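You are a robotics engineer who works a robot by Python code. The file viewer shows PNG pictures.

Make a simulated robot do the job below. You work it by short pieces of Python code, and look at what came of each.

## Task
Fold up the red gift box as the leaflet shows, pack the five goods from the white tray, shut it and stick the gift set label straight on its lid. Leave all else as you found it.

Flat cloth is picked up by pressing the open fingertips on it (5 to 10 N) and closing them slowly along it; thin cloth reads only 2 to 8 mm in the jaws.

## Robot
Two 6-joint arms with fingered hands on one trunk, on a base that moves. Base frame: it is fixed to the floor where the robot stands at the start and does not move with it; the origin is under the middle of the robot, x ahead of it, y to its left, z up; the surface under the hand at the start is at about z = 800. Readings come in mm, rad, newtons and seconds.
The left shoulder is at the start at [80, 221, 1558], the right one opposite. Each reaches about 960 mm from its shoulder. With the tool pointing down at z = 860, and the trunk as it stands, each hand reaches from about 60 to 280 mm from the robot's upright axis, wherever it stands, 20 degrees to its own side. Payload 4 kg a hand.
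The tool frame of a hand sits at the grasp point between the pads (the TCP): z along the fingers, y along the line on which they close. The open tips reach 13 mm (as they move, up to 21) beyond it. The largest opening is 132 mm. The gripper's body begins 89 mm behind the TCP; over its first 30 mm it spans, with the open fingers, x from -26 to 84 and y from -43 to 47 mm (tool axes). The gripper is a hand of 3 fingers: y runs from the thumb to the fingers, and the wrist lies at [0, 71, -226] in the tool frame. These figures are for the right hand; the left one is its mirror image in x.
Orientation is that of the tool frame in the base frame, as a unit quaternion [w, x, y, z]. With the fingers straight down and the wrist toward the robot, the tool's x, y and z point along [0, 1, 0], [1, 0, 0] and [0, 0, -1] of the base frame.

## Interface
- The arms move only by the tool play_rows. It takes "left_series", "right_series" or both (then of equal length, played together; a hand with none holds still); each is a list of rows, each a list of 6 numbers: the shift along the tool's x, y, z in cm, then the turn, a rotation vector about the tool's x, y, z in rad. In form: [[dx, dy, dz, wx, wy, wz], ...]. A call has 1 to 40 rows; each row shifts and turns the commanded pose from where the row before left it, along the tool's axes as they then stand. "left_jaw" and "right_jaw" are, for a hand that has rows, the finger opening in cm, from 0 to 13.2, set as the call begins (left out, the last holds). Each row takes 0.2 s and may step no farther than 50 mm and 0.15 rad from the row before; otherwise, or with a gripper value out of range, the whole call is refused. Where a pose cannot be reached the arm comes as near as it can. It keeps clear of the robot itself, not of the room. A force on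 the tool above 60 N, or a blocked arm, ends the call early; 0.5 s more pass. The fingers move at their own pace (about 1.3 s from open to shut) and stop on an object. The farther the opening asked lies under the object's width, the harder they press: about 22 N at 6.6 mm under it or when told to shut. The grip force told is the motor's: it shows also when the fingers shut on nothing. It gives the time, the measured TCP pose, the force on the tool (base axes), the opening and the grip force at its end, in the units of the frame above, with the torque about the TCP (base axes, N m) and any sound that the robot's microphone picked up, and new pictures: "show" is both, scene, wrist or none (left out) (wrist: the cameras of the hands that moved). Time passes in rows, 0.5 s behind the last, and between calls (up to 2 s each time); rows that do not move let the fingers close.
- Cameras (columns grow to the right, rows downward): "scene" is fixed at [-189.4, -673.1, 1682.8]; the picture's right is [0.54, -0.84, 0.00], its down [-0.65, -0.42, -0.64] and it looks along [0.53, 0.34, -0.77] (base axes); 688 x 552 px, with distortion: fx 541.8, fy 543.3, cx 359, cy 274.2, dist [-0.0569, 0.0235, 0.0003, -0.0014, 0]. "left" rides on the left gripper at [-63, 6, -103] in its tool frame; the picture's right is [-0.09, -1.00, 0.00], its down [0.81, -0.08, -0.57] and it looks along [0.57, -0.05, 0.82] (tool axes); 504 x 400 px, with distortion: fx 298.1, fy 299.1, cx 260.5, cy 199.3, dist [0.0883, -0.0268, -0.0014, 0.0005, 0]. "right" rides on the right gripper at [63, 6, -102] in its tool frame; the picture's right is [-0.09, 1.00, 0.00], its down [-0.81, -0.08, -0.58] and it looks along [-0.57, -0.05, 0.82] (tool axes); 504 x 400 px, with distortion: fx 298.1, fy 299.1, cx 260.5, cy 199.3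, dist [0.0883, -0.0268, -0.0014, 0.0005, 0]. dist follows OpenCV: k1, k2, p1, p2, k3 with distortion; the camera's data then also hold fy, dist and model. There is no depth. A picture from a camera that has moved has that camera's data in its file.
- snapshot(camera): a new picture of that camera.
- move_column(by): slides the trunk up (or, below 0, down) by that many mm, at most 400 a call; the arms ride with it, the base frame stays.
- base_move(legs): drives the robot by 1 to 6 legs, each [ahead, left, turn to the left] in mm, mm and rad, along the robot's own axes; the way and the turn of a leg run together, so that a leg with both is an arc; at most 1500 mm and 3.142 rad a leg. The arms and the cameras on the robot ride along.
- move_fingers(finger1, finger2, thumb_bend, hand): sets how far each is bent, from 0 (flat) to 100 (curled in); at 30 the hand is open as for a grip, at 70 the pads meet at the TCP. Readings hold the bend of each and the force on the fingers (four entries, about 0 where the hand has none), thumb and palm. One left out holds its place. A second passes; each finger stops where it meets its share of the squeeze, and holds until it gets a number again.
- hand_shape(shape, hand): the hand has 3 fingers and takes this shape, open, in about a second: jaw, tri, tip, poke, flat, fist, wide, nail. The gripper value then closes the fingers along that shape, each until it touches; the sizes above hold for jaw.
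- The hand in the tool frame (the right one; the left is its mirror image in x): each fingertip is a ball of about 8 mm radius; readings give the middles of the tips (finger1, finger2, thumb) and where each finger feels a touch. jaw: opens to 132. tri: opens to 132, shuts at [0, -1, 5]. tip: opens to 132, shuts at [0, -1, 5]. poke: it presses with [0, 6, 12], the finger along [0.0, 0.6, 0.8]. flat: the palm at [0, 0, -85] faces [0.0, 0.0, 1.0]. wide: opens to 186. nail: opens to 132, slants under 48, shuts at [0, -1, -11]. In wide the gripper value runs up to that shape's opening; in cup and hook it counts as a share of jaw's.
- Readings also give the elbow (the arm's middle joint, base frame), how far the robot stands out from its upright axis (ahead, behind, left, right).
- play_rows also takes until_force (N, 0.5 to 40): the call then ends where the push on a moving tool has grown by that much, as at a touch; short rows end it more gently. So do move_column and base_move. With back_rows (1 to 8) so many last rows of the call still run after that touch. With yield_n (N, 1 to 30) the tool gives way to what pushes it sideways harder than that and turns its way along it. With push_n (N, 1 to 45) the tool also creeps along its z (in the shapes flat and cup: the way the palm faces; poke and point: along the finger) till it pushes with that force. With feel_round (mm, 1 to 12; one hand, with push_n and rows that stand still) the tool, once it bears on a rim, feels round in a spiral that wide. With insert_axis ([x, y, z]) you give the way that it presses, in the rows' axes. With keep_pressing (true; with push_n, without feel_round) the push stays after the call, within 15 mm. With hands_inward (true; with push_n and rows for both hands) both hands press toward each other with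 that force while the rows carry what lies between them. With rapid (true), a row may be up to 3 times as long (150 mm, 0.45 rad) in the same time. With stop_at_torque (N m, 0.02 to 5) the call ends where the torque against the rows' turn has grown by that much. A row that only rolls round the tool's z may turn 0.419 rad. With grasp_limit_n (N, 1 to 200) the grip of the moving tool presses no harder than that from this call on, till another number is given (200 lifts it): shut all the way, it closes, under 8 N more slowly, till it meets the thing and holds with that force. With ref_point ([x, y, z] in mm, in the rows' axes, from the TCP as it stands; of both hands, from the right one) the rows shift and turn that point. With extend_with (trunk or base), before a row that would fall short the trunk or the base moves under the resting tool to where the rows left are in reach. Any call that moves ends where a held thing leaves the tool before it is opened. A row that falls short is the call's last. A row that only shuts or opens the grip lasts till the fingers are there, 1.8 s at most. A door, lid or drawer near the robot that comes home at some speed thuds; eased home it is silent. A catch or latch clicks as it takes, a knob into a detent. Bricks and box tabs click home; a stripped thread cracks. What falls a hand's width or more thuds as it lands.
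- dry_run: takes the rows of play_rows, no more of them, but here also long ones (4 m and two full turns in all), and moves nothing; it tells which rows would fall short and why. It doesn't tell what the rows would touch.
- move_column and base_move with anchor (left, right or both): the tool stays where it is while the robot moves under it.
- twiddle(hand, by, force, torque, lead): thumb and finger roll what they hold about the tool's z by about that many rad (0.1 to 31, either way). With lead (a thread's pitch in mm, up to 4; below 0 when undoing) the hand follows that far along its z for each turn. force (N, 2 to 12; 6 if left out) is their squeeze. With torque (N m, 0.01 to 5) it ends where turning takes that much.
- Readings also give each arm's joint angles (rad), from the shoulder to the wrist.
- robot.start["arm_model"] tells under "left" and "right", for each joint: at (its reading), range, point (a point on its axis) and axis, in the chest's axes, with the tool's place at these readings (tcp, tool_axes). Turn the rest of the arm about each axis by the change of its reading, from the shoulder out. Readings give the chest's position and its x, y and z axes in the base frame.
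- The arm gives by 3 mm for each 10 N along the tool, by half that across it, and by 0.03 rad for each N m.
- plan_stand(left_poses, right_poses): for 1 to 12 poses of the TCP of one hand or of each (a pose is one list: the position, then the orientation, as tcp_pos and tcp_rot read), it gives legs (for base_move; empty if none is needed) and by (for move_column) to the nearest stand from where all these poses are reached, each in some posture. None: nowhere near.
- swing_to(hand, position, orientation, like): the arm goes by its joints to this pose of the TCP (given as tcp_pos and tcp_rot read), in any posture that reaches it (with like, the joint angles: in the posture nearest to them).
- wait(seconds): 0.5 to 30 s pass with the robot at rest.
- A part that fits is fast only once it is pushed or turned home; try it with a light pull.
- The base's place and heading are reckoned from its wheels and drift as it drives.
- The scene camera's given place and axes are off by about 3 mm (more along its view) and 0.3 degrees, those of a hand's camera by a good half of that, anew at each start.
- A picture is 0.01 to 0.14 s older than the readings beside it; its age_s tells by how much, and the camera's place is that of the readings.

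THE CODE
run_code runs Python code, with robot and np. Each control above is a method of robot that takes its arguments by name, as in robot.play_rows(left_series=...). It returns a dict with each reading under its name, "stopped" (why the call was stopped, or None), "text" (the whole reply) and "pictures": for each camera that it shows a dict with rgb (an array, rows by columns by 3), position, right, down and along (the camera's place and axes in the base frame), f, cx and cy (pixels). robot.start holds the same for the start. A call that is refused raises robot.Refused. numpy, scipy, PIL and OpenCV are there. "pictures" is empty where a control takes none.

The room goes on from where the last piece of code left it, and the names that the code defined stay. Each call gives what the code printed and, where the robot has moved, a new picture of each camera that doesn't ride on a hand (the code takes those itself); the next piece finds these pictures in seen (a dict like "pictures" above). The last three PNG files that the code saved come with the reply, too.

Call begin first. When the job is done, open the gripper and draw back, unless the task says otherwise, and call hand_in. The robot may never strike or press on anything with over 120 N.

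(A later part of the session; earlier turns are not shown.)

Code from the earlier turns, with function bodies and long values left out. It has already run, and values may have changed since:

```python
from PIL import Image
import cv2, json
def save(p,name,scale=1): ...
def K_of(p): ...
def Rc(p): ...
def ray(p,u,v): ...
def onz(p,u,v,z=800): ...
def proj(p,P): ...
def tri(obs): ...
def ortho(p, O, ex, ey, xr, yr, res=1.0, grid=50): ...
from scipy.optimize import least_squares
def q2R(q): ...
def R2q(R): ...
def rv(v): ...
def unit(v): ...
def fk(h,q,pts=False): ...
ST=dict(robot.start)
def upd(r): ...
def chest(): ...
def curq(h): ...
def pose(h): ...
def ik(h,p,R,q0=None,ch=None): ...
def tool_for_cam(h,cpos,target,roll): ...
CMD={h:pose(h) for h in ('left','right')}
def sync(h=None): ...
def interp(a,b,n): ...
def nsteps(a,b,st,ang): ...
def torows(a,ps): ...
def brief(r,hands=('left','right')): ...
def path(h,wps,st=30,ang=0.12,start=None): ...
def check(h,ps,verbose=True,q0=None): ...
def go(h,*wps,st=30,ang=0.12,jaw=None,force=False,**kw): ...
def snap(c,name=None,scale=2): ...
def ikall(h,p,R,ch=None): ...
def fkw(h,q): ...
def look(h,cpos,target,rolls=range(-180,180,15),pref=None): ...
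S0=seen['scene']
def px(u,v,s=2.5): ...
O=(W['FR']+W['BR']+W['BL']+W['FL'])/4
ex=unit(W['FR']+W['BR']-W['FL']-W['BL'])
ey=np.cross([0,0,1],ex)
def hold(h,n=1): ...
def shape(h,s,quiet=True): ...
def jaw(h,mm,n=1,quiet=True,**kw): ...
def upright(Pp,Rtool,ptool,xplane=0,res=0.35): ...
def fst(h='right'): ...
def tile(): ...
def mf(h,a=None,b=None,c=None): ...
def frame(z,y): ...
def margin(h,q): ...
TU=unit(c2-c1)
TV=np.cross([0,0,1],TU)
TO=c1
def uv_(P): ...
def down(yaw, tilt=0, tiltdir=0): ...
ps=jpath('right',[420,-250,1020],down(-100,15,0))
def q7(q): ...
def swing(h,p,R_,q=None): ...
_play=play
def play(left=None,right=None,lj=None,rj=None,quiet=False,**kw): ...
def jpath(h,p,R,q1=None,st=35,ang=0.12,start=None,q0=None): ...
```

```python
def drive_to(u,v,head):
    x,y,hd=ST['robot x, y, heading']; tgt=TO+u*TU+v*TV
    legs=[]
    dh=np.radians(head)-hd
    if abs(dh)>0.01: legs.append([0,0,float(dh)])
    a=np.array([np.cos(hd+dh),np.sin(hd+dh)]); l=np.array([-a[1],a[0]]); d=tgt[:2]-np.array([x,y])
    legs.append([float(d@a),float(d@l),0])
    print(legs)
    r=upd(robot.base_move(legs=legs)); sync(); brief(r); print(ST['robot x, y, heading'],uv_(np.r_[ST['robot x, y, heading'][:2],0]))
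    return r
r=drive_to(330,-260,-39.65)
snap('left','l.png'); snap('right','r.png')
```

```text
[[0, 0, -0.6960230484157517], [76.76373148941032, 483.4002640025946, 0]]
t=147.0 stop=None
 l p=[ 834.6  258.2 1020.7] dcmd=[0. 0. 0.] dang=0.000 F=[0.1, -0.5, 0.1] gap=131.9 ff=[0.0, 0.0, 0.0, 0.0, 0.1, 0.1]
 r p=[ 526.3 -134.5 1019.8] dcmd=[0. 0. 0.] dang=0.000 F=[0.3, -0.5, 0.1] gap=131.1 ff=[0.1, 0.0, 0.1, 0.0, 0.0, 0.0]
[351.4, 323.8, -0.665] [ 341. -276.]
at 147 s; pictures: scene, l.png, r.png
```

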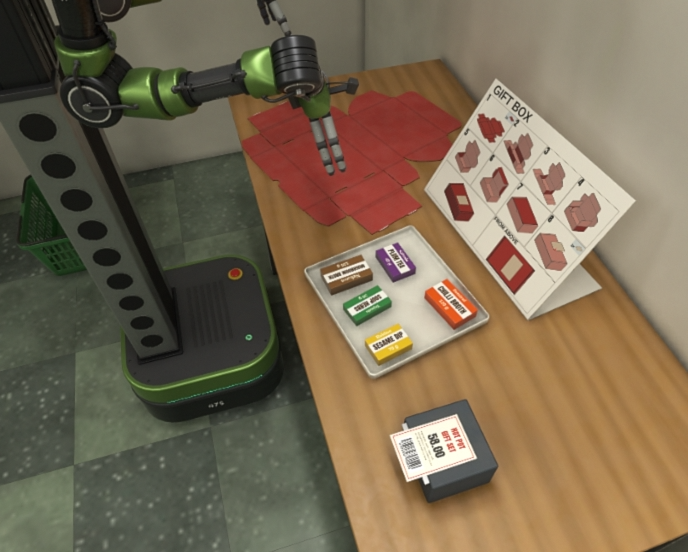

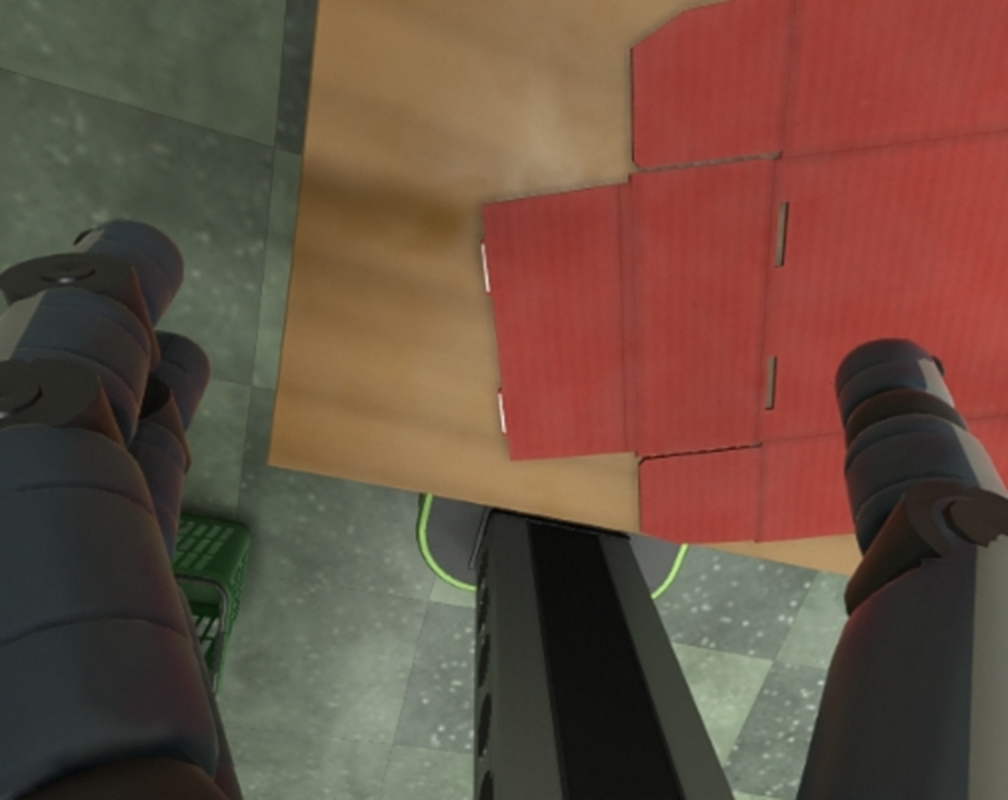

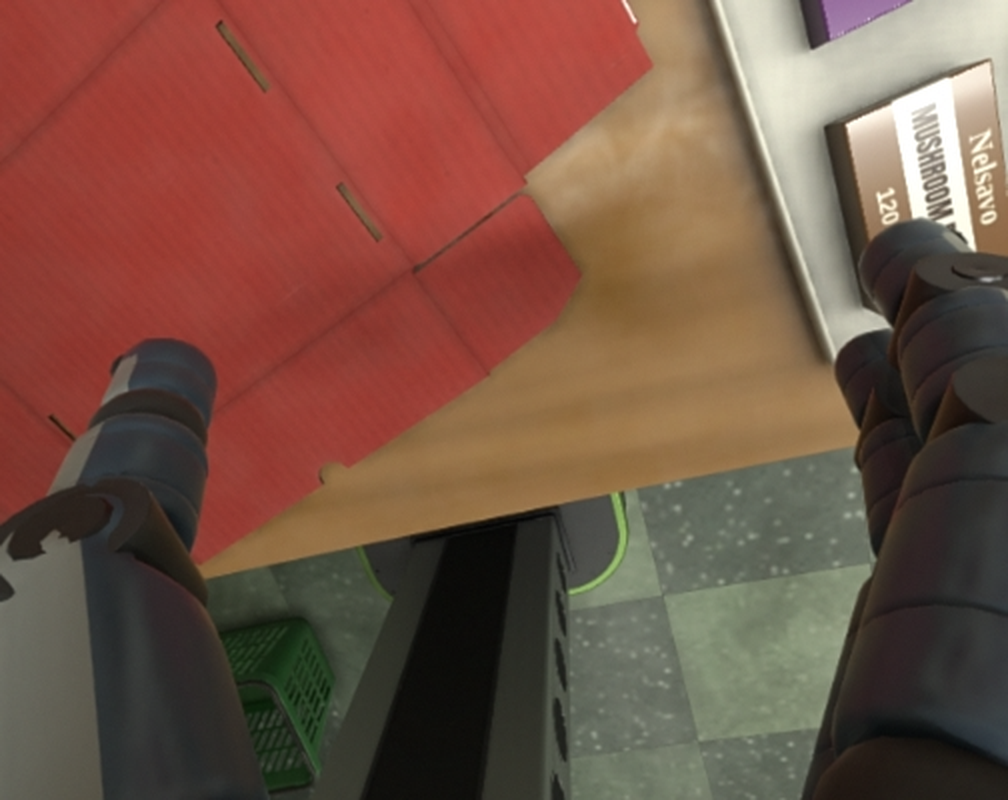

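```python
def Rz(a): return rv([0,0,np.radians(a)])
def hingeT(p,ax,deg):
    T=np.eye(4); T[:3,:3]=rv(np.array(ax,float)*np.radians(deg)); p=np.array([p[0],p[1],0.]); T[:3,3]=p-T[:3,:3]@p; return T
PAN={}
def addp(n,par,hp,ax,poly): PAN[n]=(par,hp,ax,np.array([[a,b,0] for a,b in poly],float))
addp('base',None,None,None,[(-123.5,-81),(123.5,-81),(123.5,81),(-123.5,81)])
addp('front','base',(0,-81),(-1,0,0),[(-122,-81),(-122,-155),(-10,-155),(-7,-148),(0,-145),(7,-148),(10,-155),(122,-155),(122,-81)])
addp('back','base',(0,81),(1,0,0),[(-122,81),(122,81),(122,156),(-122,156)])
addp('lid','back',(0,156),(1,0,0),[(-114,156),(114,156),(114,314),(-114,314)])
addp('tuck','lid',(0,314),(1,0,0),[(-110,314),(110,314),(110,364),(104,378),(90,384),(-90,384),(-104,378),(-110,364)])
for s,n in ((1,'R'),(-1,'L')):
    m=lambda P:[(s*a,b) for a,b in P]
    addp('ef'+n,'front',(s*122,0),(0,-s,0),m([(122,-85),(199,-85),(199,-138),(176,-150),(122,-154)]))
    addp('eb'+n,'back',(s*122,0),(0,-s,0),m([(122,85),(199,85),(199,138),(176,150),(122,154)]))
    addp('w'+n,'lid',(s*114,0),(0,-s,0),m([(114,158),(130,163),(150,178),(168,200),(180,225),(180,287),(114,308)]))
    addp('so'+n,'base',(s*124,0),(0,-s,0),m([(124,-82),(200,-82),(200,82),(124,82)]))
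    addp('sp'+n,'so'+n,(s*200,0),(0,-s,0),m([(200,-78),(207.5,-78),(207.5,78),(200,78)]))
    addp('si'+n,'sp'+n,(s*207.5,0),(0,-s,0),m([(207.5,-78),(280,-76),(280,-56),(284,-55),(284,-31),(280,-30),(280,30),(284,31),(284,55),(280,56),(280,76),(207.5,78)]))
def panelT(ang):
    T={}
    for n,(par,hp,ax,poly) in PAN.items():
        T[n]=np.eye(4) if par is None else T[par]@hingeT(hp,ax,ang.get(n,0))
    return T
BOX=dict(o=O.copy(),yaw=-109.57)   # yaw: direction of box x axis
def BR(): return Rz(BOX['yaw'])
def bw(p): return BOX['o']+np.array(p,float)@BR().T
def wb(p): return (np.array(p,float)-BOX['o'])@BR()
def polys(ang):
    T=panelT(ang); return {n:PAN[n][3]@T[n][:3,:3].T+T[n][:3,3] for n in PAN}
def dens(P,step=6):
    out=[]
    for a,b in zip(P,np.roll(P,-1,0)):
        n=max(1,int(np.linalg.norm(b-a)/step)); out+=[a+(b-a)*i/n for i in range(n)]
    return np.array(out)
def overlay(p,ang={},name=None,scale=2,crop=None,only=None,dots=True):
    im=np.array(Image.fromarray(p['rgb']).resize((int(p['rgb'].shape[1]*scale),int(p['rgb'].shape[0]*scale)),Image.LANCZOS))
    for n,P in polys(ang).items():
        if only and n not in only: continue
        uv=(proj(p,bw(dens(P,5)))+0.5)*scale-0.5
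        for u,v in uv:
            if -10<u<5000 and -10<v<5000: cv2.circle(im,(int(round(u*16)),int(round(v*16))),16,(0,255,255),-1,cv2.LINE_AA,4)
    if crop: im=im[int(crop[1]*scale):int(crop[3]*scale),int(crop[0]*scale):int(crop[2]*scale)]
    if name: Image.fromarray(im).save(name)
    return im
def fitpose(obs,z=None):
    # obs: (picture,(u,v),(bx,by,bz))
    def f(x):
        Rm=Rz(x[2]); o=np.array([x[0],x[1],BOX['o'][2]])
        return np.concatenate([proj(p,o+Rm@np.array(b,float))[0]-uv for p,uv,b in obs])
    s=least_squares(f,[BOX['o'][0],BOX['o'][1],BOX['yaw']])
    BOX['o']=np.array([s.x[0],s.x[1],BOX['o'][2]]); BOX['yaw']=s.x[2]; print(BOX,s.fun.round(1))
PL=snap('left');PR=snap('right')
p2=lambda u,v:px(u,v,2)
fitpose([(PL,p2(781,156),(-123.5,82,0)),(PL,p2(762,446),(-123.5,-82,0)),(PL,p2(483,206),(-280,76,0)),(PL,p2(511,460),(-280,-76,0)),(PR,p2(413,271),(123.5,-82,0)),(PR,p2(491,374),(122,-155,0)),(PR,p2(653,66),(280,-76,0))])
overlay(PL,{},'l.png');overlay(PR,{},'r.png');
```

```text
{'o': array([694.16126151,  14.00544149, 802.        ]), 'yaw': np.float64(-108.21815828251866)} [ 0.   1.7 -0.3 -1.3  0.7 -0.5  0.7  1.  -0.6 -1.1 -2.   0.3  0.9  0.4]
at 147 s; pictures: l.png, r.png
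```

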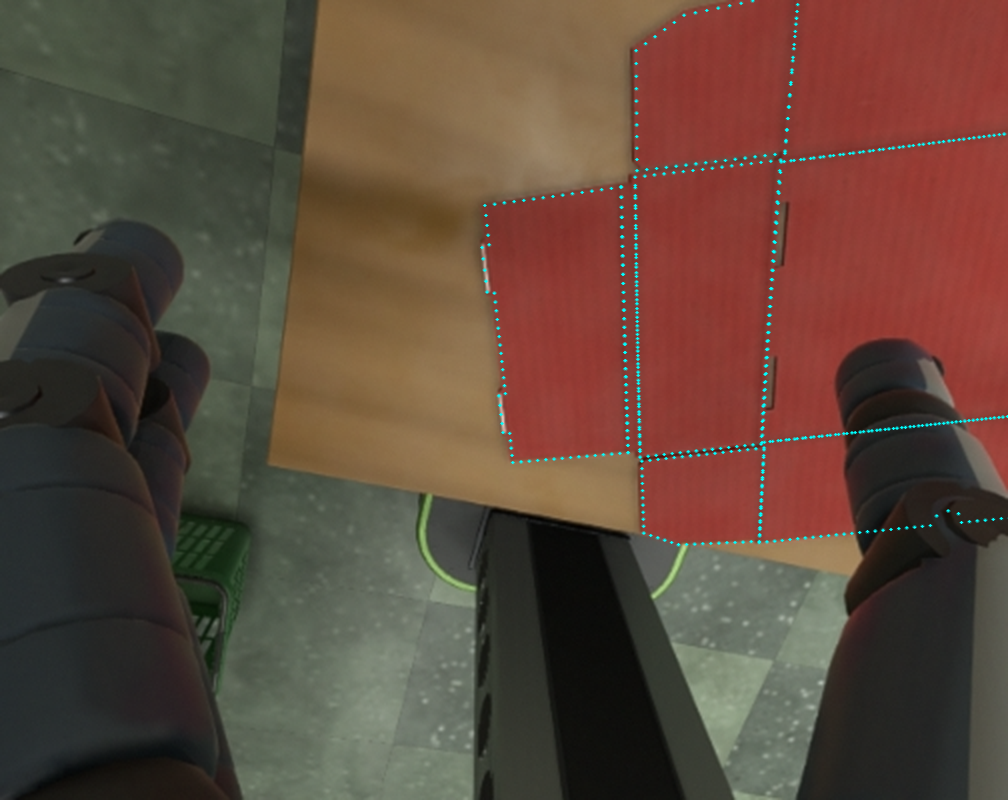

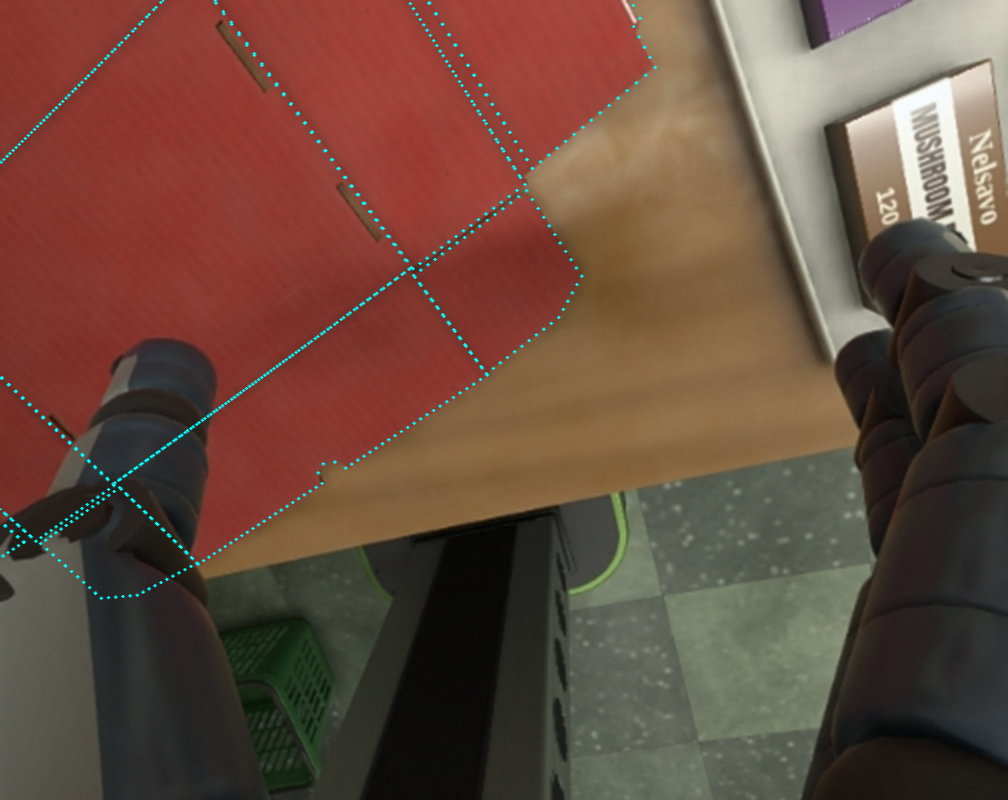

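```python
# scene camera -> odometry frame, from the blank
_sv=dict(BOX)
def o2(u,v): return O+ex*(-330+u*0.55)+ey*(440-v*0.55)
obs=[(S0,proj(S0,o2(*a))[0],b) for a,b in (((97,662),(-280,76,0)),((97,938),(-280,-76,0)),((1114,667),(280,76,0)),((1116,940),(280,-76,0)),((400,229),(-114,314,0)),((817,229),(114,314,0)),((832,1084),(122,-155,0)))]
fitpose(obs); SB=dict(BOX); BOX.update(_sv)
SC=dict(R=Rz(BOX['yaw']-SB['yaw'])); SC['t']=BOX['o']-SC['R']@SB['o']
def fixs(p):
    q=dict(p); q['position']=SC['R']@np.array(p['position'])+SC['t']
    for k in ('right','down','along'): q[k]=SC['R']@np.array(p[k])
    return q
def scene(): return fixs(snap('scene'))
a=onz(PL,*p2(269,464)); b=onz(PR,*p2(855,448)); c=onz(PL,*p2(319,0))
TO=a; TU=unit(b-a); TV=np.cross([0,0,1],TU); TYAW=np.degrees(np.arctan2(TU[1],TU[0])); print(TO,TYAW,uv_(c),uv_(BOX['o']),uv_(np.r_[ST['robot x, y, heading'][:2],0]))
def Rb(yaw,tilt=0,tiltdir=0): return BR()@down(yaw,tilt,tiltdir)
def bp(h):
    p,R_=pose(h); return wb(p).round(1)
def tips(h):
    p,R_=pose(h); return wb(p+np.array(ST[h+'_fingertips'])@R_.T).round(1)
ps=jpath('left',bw([0,20,60]),Rb(180)); play(left=ps)
r=go('left',(bw([0,20,5]),None),st=3,until_force=3)
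print(bp('left'),tips('left'))
r=upd(robot.wait(seconds=0.5)); brief(r)
```

```text
{'o': array([697.17367747,  -2.97447295, 802.        ]), 'yaw': np.float64(-109.70226444922557)} [ 0.1  0.1  0.   0.1  0.9  0.1 -0.1  0.1  0.   0.2 -0.5  0.  -0.4 -0.5]
[770.55688432 436.83983448 800.        ] -128.02431555905002 [ -2. 242.] [380. 200.] [ 347. -261.]
left jpath n 11 q [ 0.35 -0.23  2.06  0.78 -1.69  1.46] -> [-0.44  0.14  1.23  0.6  -0.93  2.1 ] zmin 862
t=150.4 stop=None
 l p=[714.2   9.6 862.1] dcmd=[1.  1.8 0.1] dang=0.003 F=[0.4, 0.0, -0.2] gap=131.9 ff=[0.1, 0.0, 0.1, 0.1, 0.0, 0.0]
  left joints allow a turn about the tool's z of: [5.411, -0.524]
t=154.6 stop=stopped in row 19 (left hand): the force on the tool changed by as much as was asked; the commanded pose now lies on the row's line, as far along as the tool got
 l p=[713.6   9.6 814.7] dcmd=[0.4 1.8 7.7] dang=0.003 F=[0.3, 1.1, 2.3] gap=131.9 ff=[0.7, 0.8, 0.0, 0.0, 1.0, 0.1]
  left_touch: [[-12.1, 75.0, 12.2], [12.2, 75.4, 11.9], [-1.2, -75.3, 12.1]]
  left joints allow a turn about the tool's z of: [1.396, -0.524]
  stopped in row 19 (left hand): the force on the tool changed by as much as was asked; the commanded pose now lies on the row's line, as far along as the tool got
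[-1.9 19.8 12.7] [[-76.4  31.5   8. ]
 [-76.3   8.    7.7]
 [ 73.1  19.8   9.2]]
t=155.1 stop=None
 l p=[713.5  10.  814.8] dcmd=[-0.1  0.4  0.1] dang=0.002 F=[0.3, 0.7, 2.9] gap=131.0 ff=[0.5, 0.5, 0.1, 0.0, 0.8, 0.0]
 r p=[ 526.6 -133.2 1021. ] dcmd=[0.3 1.3 1.2] dang=0.003 F=[-0.7, -0.3, 1.1] gap=131.1 ff=[0.1, 0.1, 0.0, 0.0, 0.1, 0.1]
  left_mean force: [0.31, 0.44, 2.4]
  left_touch: [[-12.0, 73.6, 12.9], [11.6, 72.6, 12.4], [0.3, -75.2, 12.0]]
  right_mean force: [0.15, 0.32, 0.31]
at 155 s; pictures: scene
```

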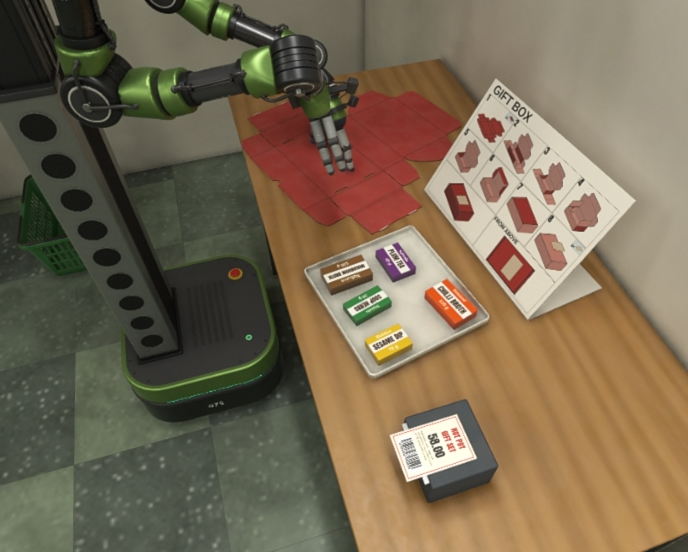

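```python
def slide(h,u,v,yaw,f=6,st=8,ang=0.03):
    p,R_=CMD[h]; pb=wb(p); Rr=BR().T@R_
    o1=TO+u*TU+v*TV; o1[2]=BOX['o'][2]
    n=max(int(np.linalg.norm(o1-BOX['o'])/st),int(abs(np.radians(yaw-BOX['yaw']))/ang))+1
    ps=[p_ for p_ in hold(h,3)]
    for i in range(1,n+1):
        o=BOX['o']+(o1-BOX['o'])*i/n; Rm=Rz(BOX['yaw']+(yaw-BOX['yaw'])*i/n)
        ps.append((o+Rm@pb,Rm@Rr))
    w,j,m,q=check(h,ps)
    assert w<0.03
    r=play(**{h:ps},push_n=f)
    BOX['o']=o1; BOX['yaw']=yaw; sync(h)
    return r
r=slide('left',300,200,TYAW)
PL=snap('left');PR=snap('right')
overlay(PL,{},'l.png');overlay(PR,{},'r.png');overlay(scene(),{},'s.png',3,(200,40,520,280));
```

```text
left check err 0.000 jump 0.04 margin 0.87 [-0.24  0.18  1.02  0.76 -1.14  1.51]
t=158.6 stop=None
 l p=[759.   65.2 815. ] dcmd=[-1.1 -1.4  0.3] dang=0.009 F=[-2.3, -1.5, 6.9] gap=131.8 ff=[2.8, 2.1, 0.0, 0.1, 2.3, 0.0]
  left_touch: [[-10.8, 75.1, 12.6], [11.6, 75.0, 11.8], [0.0, -75.2, 11.1]]
  left joints allow a turn about the tool's z of: [1.745, -1.047]
at 159 s; pictures: scene, l.png, r.png, s.png
```

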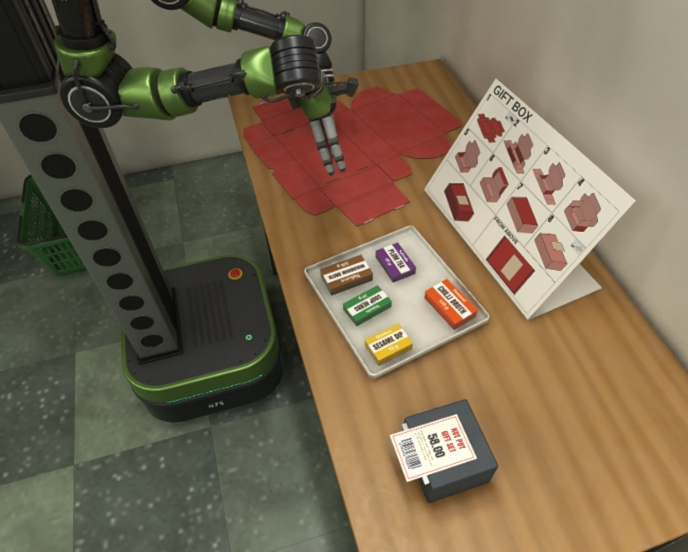

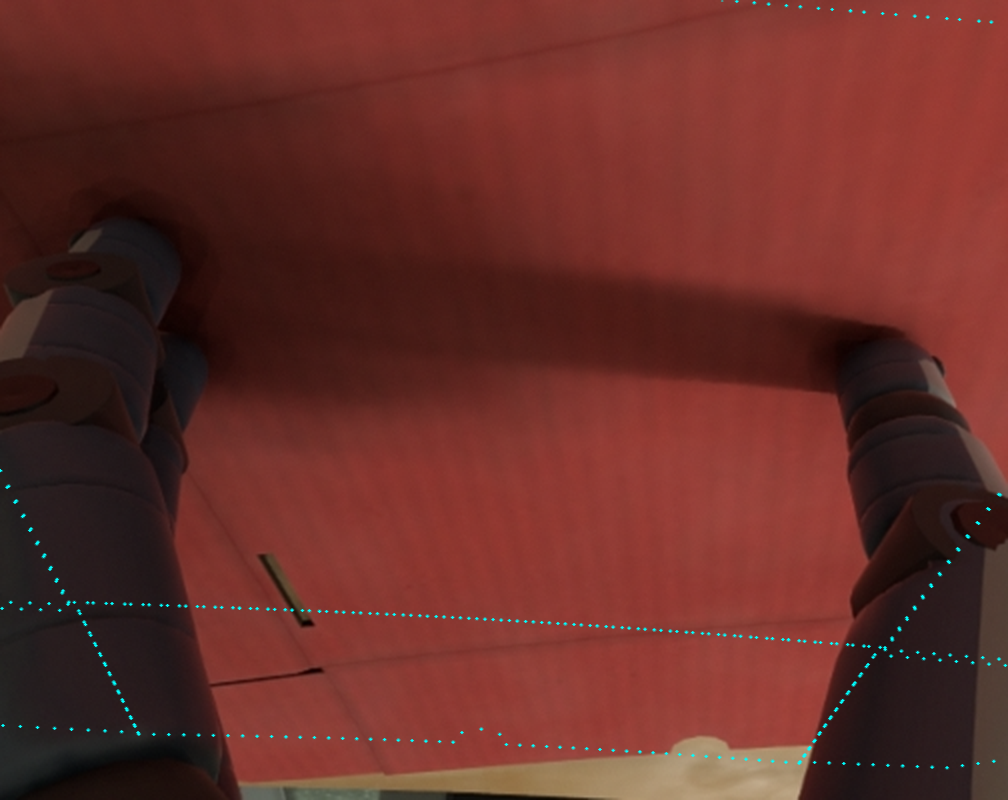

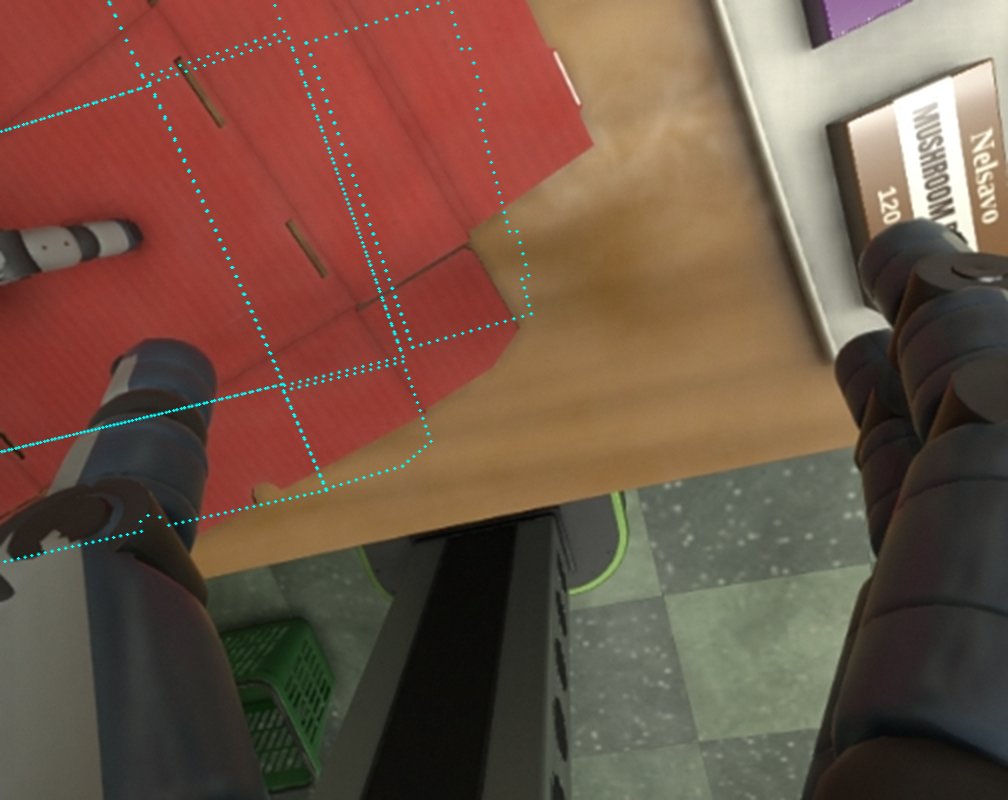

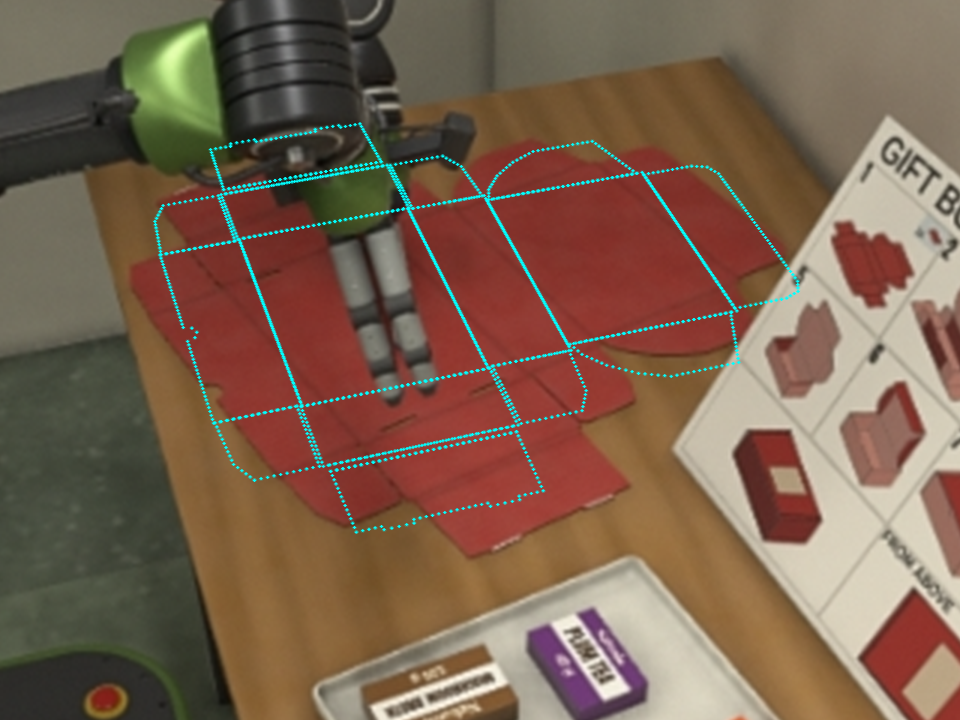

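```python
from scipy.spatial import cKDTree
def masks(p):
    hsv=cv2.cvtColor(cv2.GaussianBlur(p['rgb'],(3,3),0),cv2.COLOR_RGB2HSV).astype(int); H,S_,V=hsv[...,0],hsv[...,1],hsv[...,2]
    red=((H<7)|(H>172))&(S_>110)&(V>50); wood=(H>=11)&(H<=24)&(S_>70)&(V>70)
    return red,wood
def edgepts(p):
    red,wood=masks(p); k=np.ones((3,3),np.uint8)
    red=cv2.morphologyEx(red.astype(np.uint8),cv2.MORPH_OPEN,k); wood=cv2.morphologyEx(wood.astype(np.uint8),cv2.MORPH_OPEN,k)
    dr=cv2.distanceTransform(1-red,cv2.DIST_L2,3); dw=cv2.distanceTransform(1-wood,cv2.DIST_L2,3)
    m=(abs(dr-dw)<=1.0)&(dr+dw<=3.5); v,u=np.nonzero(m); return np.stack([u,v],1).astype(float)
def rays(p,uv):
    n=cv2.undistortPoints(uv.reshape(-1,1,2),K_of(p),np.array(p['dist'],float))[:,0]
    return np.c_[n,np.ones(len(n))]@Rc(p)
def outline(names):
    im=np.zeros((1800,1400),np.uint8)
    for n in names: cv2.fillPoly(im,[np.round((PAN[n][3][:,:2]+[350,250])*2).astype(np.int32)],1)
    im=cv2.morphologyEx(im,cv2.MORPH_CLOSE,np.ones((9,9),np.uint8))
    cs,_=cv2.findContours(im,cv2.RETR_EXTERNAL,cv2.CHAIN_APPROX_NONE)
    return np.concatenate([c[:,0] for c in cs])/2-[350,250]
def autofit(pics,names=None,thr=(40,20,8,4,3),setit=True):
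    ol=outline(names or list(PAN)); tree=cKDTree(ol); Ps=[]
    for p in pics:
        d=rays(p,edgepts(p)); o=np.array(p['position']); P=o+d*((801.5-o[2])/d[:,2])[:,None]; Ps.append(P[np.linalg.norm(P-BOX['o'],axis=1)<480])
    P=np.concatenate(Ps)[:,:2]; x=np.array([BOX['o'][0],BOX['o'][1],BOX['yaw']])
    for t in thr:
        f=lambda x: tree.query((P-x[:2])@Rz(x[2])[:2,:2])[0]
        x=least_squares(f,x,loss='cauchy',f_scale=t/2,diff_step=None,x_scale=[1,1,0.3],max_nfev=60).x
    d=f(x); print('fit',x.round(1),'inl',(d<3).sum(),'/',len(d),'med %.1f'%np.median(d),'uv',uv_(np.r_[x[:2],0]),'rel yaw %.1f'%(x[2]-TYAW))
    if setit: BOX['o']=np.array([x[0],x[1],BOX['o'][2]]); BOX['yaw']=x[2]
BOX['o']=TO+355*TU+200*TV; BOX['o'][2]=802; BOX['yaw']=-115
Sx=scene(); autofit([Sx]); autofit([PR]); autofit([PR,PL,Sx])
overlay(PR,{},'r.png');overlay(Sx,{},'s.png',3,(200,40,520,280));
```

```text
fit [ 717.2   42.7 -113.3] inl 628 / 721 med 1.1 uv [343. 201.] rel yaw 14.7
fit [ 715.9   44.3 -113. ] inl 468 / 472 med 0.5 uv [343. 199.] rel yaw 15.0
fit [ 716.    43.6 -113.1] inl 1336 / 1539 med 1.0 uv [343. 199.] rel yaw 14.9
at 159 s; pictures: r.png, s.png
```

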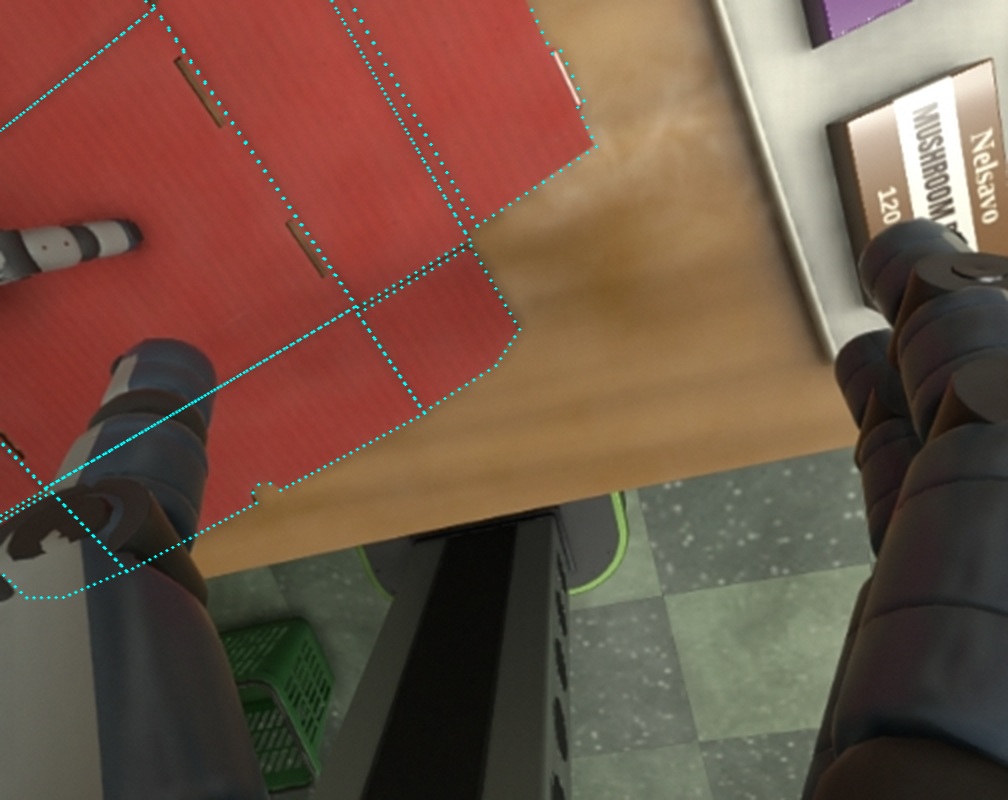

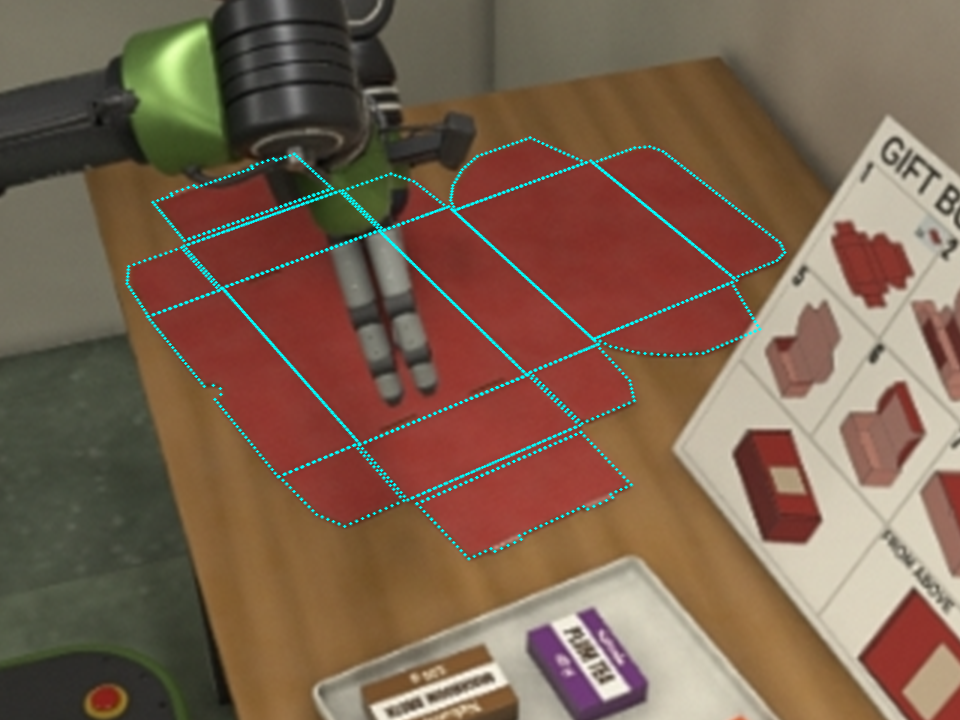

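```python
def press(h,f,n=5,quiet=False,**kw):
    r=play(**{h:hold(h,n)},push_n=f,keep_pressing=True,quiet=quiet,**kw); sync(h); return r
press('left',12)
print(tips('left'))
shape('right','nail'); jaw('right',40); fst()
TH=np.array([0,-29.5,-12])
def at(pb,R_,off): return (bw(pb)-R_@np.array(off,float),R_)
Rn=Rb(90,15,90)
p,_=at([70,-171,50],Rn,TH)
ps=jpath('right',p,Rn); print([wb(x[0]).round().tolist() for x in ps]); play(right=ps)
r=go('right',at([70,-171,2],Rn,TH),st=2,until_force=1.5)
print(tips('right'))
snap('right','r.png');snap('left','l.png')
```

```text
t=159.9 stop=None
 l p=[760.7  64.9 813.7] dcmd=[ 1.7 -0.3 -1.3] dang=0.000 F=[-1.1, -0.2, 10.4] gap=131.6 ff=[2.4, 4.0, 0.0, 0.0, 4.8, 0.0]
  left_mean force: [-1.68, -0.68, 10.27]
  left_still pressing with: 12
  left_touch: [[-11.0, 74.8, 11.6], [12.3, 74.1, 11.2], [0.4, -75.0, 11.3]]
  right_mean force: [-0.11, -0.19, -0.23]
  left joints allow a turn about the tool's z of: [1.571, -1.047]
[[-105.8   63.4    6.6]
 [-111.9   40.2    6.4]
 [  35.3   13.4    7.9]]
nail 40.1 0.0 [63.0, 62.0, 48.0] [[11.5, 27.3, -10.6], [-12.1, 28.4, -11.1], [-0.8, -28.4, -12.6]] [0.0, 0.1, 0.0, 0.0, 0.0, 0.1]
right jpath n 18 q [ 0.35 -0.23  2.06  0.78 -1.68  1.45] -> [-0.43 -0.17  1.56  0.07 -1.82  0.17] zmin 848
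[[232.0, -102.0, 206.0], [225.0, -99.0, 195.0], [217.0, -97.0, 185.0], [209.0, -95.0, 174.0], [200.0, -93.0, 164.0], [191.0, -92.0, 154.0], [182.0, -92.0, 144.0], [172.0, -92.0, 134.0], [162.0, -93.0, 125.0], [151.0, -95.0, 115.0], [141.0, -97.0, 106.0], [130.0, -100.0, 97.0], [119.0, -105.0, 88.0], [108.0, -110.0, 79.0], [98.0, -116.0, 71.0], [88.0, -123.0, 62.0], [79.0, -131.0, 54.0], [70.0, -139.0, 46.0]]
t=168.0 stop=None
 r p=[560.7  36.  849. ] dcmd=[0.4 2.  1. ] dang=0.003 F=[-0.6, 0.4, -0.9] gap=40.1 ff=[0.1, 0.0, 0.1, 0.0, 0.0, 0.0]
  left_still pressing with: 12
  left_touch: [[-11.0, 75.2, 10.9], [12.2, 74.2, 11.0], [-0.3, -74.8, 11.7]]
  right joints allow a turn about the tool's z of: [2.618, -3.142]
t=173.3 stop=stopped in row 24 (right hand): the force on the tool changed by as much as was asked; the commanded pose now lies on the row's line, as far along as the tool got
 r p=[561.3  34.3 807.3] dcmd=[1.  0.3 7.3] dang=0.006 F=[-0.3, -0.8, -0.2] gap=40.1 ff=[0.0, 0.0, 0.0, 0.1, 0.0, 0.0]
  left_still pressing with: 12
  left_touch: [[-10.6, 73.9, 11.0], [12.0, 74.9, 11.4], [0.0, -75.4, 11.4]]
  right joints allow a turn about the tool's z of: [2.618, -3.142]
  stopped in row 24 (right hand): the force on the tool changed by as much as was asked; the commanded pose now lies on the row's line, as far along as the tool got
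[[  57.8 -114.8   22.5]
 [  81.4 -113.9   23.3]
 [  70.1 -169.2   10.3]]
at 173 s; pictures: scene, r.png, l.png
```

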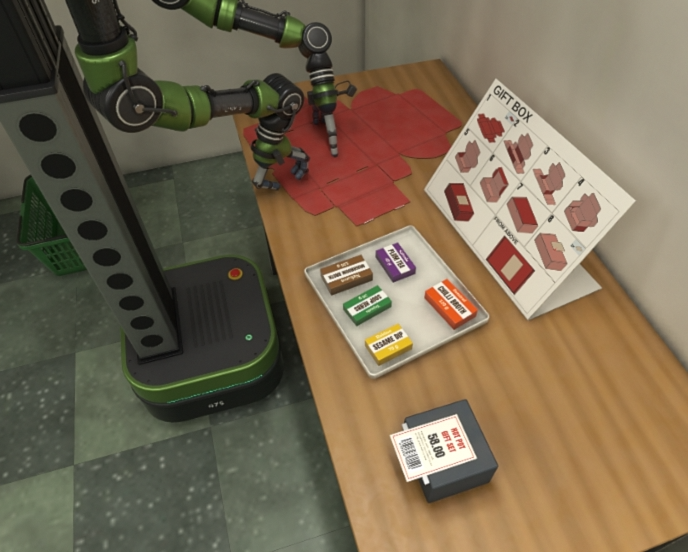

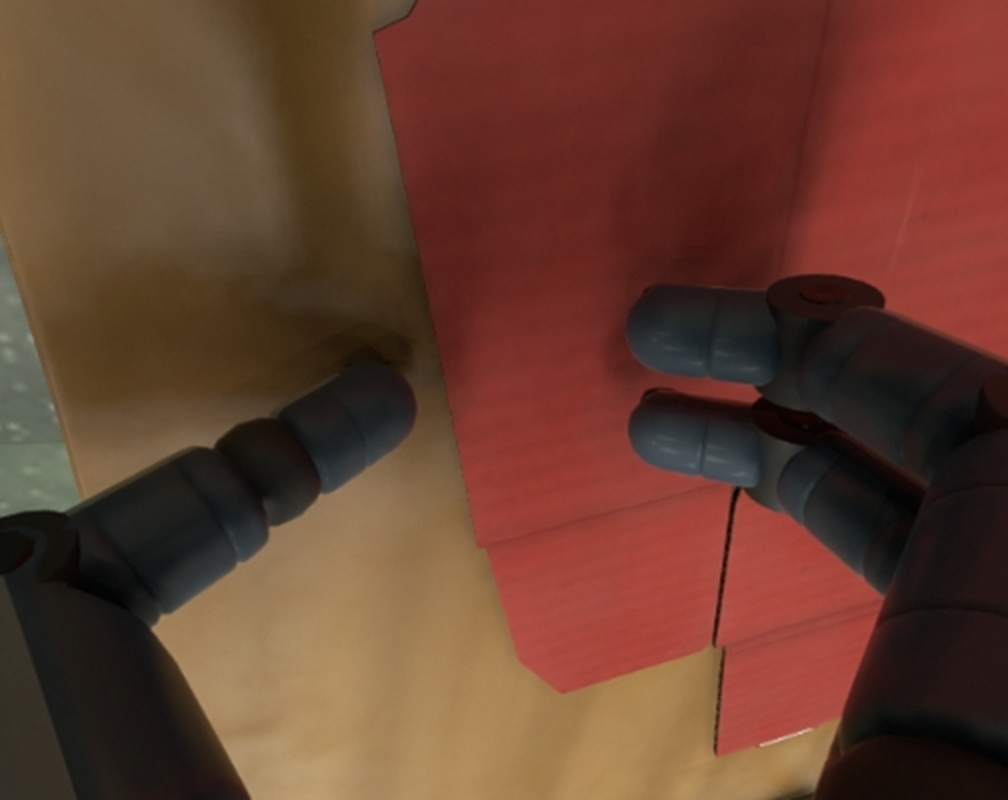

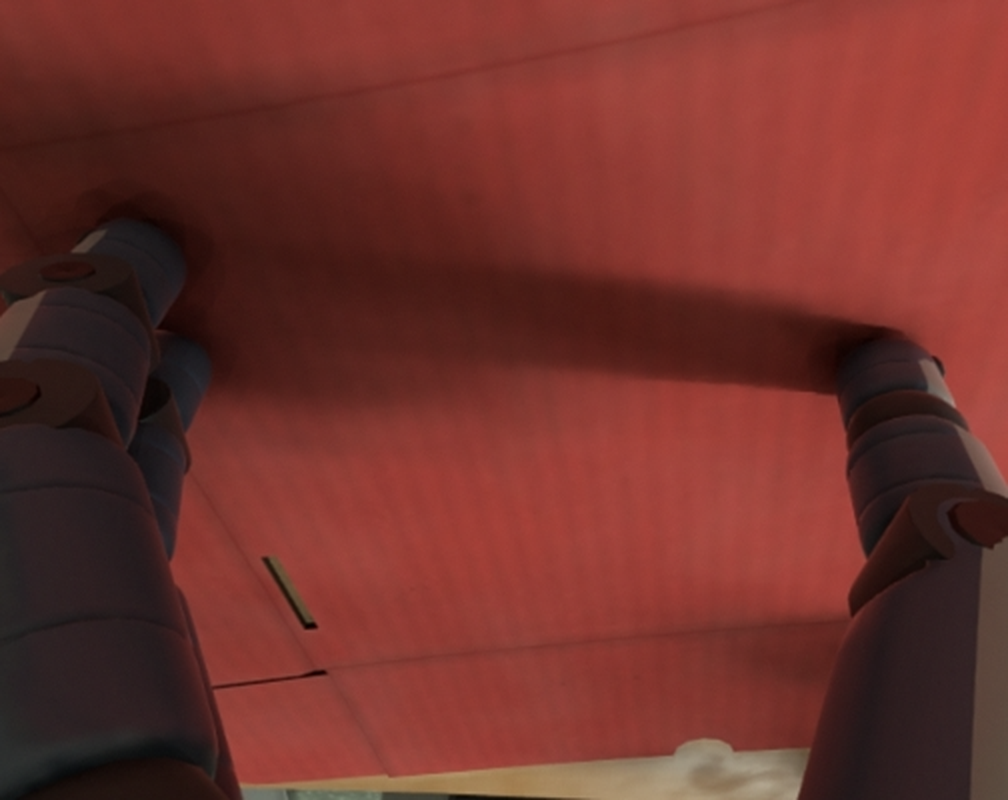

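```python
def Fb(h,r=None):
    f=(r or {}).get(h+'_mean force') or ST[h+'_wrist_force']; return (np.array(f)@BR()).round(2)
def step(h,d,n=1,still=3,**kw):
    p,R_=CMD[h]; ps=interp(CMD[h],(p+BR()@np.array(d,float),R_),n); ps+= [ps[-1]]*still
    r=play(**{h:ps},quiet=True,**kw)
    print(h[0],'tcp',bp(h),'F',Fb(h,r),'ff',ST[h+'_finger forces'][:5],'touch',r.get(h+'_touch'),[ (k,v) for k,v in r.items() if 'sound' in k or 'heard' in k])
    return r
for i in range(5):
    r=step('right',[0,0,-0.7])
    if Fb('right',r)[2]>1.2: break
print(tips('right'))
for d in (6,3,3,2,2,2,2):
    r=step('right',[0,d,0],n=2)
    if Fb('right',r)[1]<-4: break
print(tips('right'))
snap('right','r.png');
```

```text
r tcp [  68.9 -138.8    4.1] F [-0.44 -0.54  1.79] ff [0.0, 0.0, 0.0, 0.0, 2.6] touch [None, None, [-0.2, -28.9, -1.9]] []
[[  57.4 -115.1   21.3]
 [  81.  -114.2   22.1]
 [  69.7 -169.5    9.1]]
r tcp [  68.5 -134.7    4.4] F [ 0.23 -1.73  4.14] ff [0.0, 0.1, 0.0, 0.1, 3.7] touch [None, None, [-0.2, -29.0, -1.1]] []
r tcp [  68.5 -131.7    3.7] F [ 0.1  -1.96  4.47] ff [0.1, 0.0, 0.0, 0.0, 4.6] touch [None, None, [0.5, -28.6, -1.3]] []
r tcp [  68.2 -126.8    4.3] F [ 0.26 -3.29  5.08] ff [0.1, 0.0, 0.0, 0.0, 5.0] touch [None, None, [0.1, -28.9, -1.3]] []
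r tcp [  69.1 -127.6    4.9] F [-1.25 -4.19  4.81] ff [0.0, 0.0, 0.1, 0.0, 6.4] touch [None, None, [0.2, -28.1, -2.4]] []
[[  57.6 -103.8   22. ]
 [  81.2 -102.8   22.7]
 [  68.5 -159.9    8.9]]
at 179 s; pictures: scene, r.png
```

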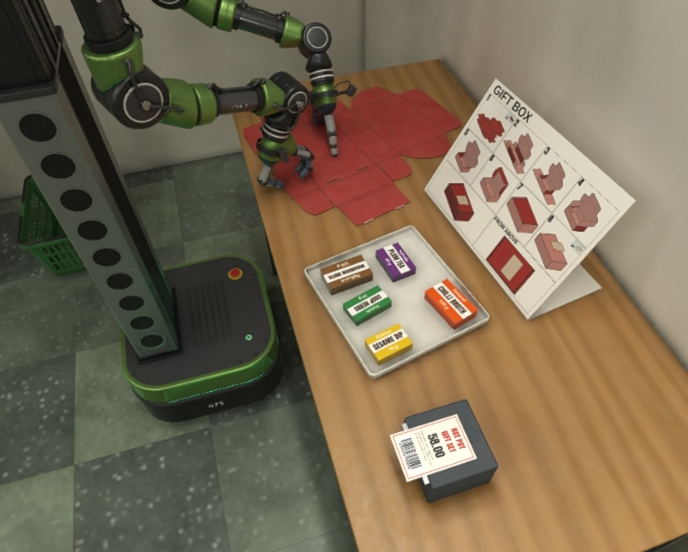

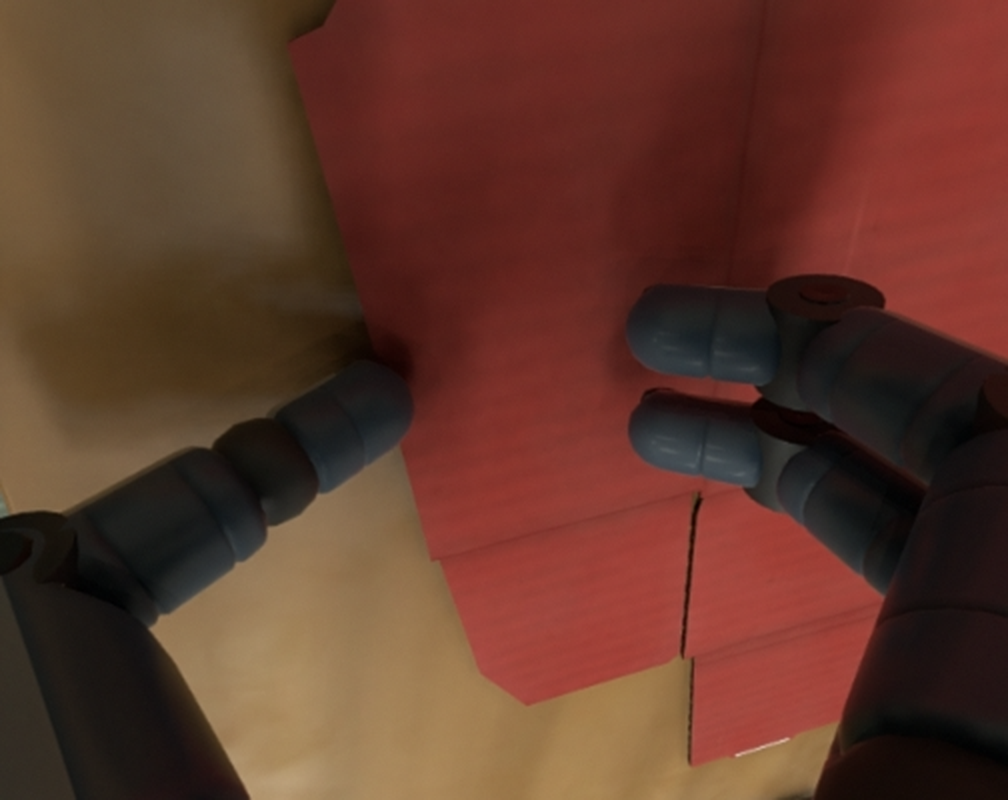

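```python
r=step('right',[0,1.5,0],n=2)
r=step('right',[0,0.3,2],n=2)
r=step('right',[0,0.3,3],n=2)
r=step('right',[0,0.5,5],n=3)
print(tips('right'))
snap('right','r.png');snap('left','l.png');
```

```text
r tcp [  68.6 -125.5    5. ] F [ 0.59 -6.46  6.11] ff [0.1, 0.1, 0.1, 0.0, 8.7] touch [None, None, [0.1, -27.8, -3.4]] []
r tcp [  67.7 -125.8    7. ] F [ 0.56 -5.89  3.32] ff [0.0, 0.0, 0.0, 0.0, 8.2] touch [None, None, [-0.4, -28.6, -2.0]] []
r tcp [  69.5 -124.6    6.6] F [ 1.14 -4.88 -0.31] ff [0.0, 0.0, 0.0, 0.0, 5.3] touch [None, None, [2.6, -27.8, -1.7]] []
r tcp [  69.1 -123.4   11.6] F [ 0.64 -4.34 -1.  ] ff [0.1, 0.0, 0.0, 0.0, 4.0] touch [None, None, [3.0, -28.0, -2.6]] []
[[  57.5  -99.7   28.7]
 [  81.1  -98.7   29.5]
 [  67.9 -154.2   16.3]]
at 185 s; pictures: scene, r.png, l.png
```

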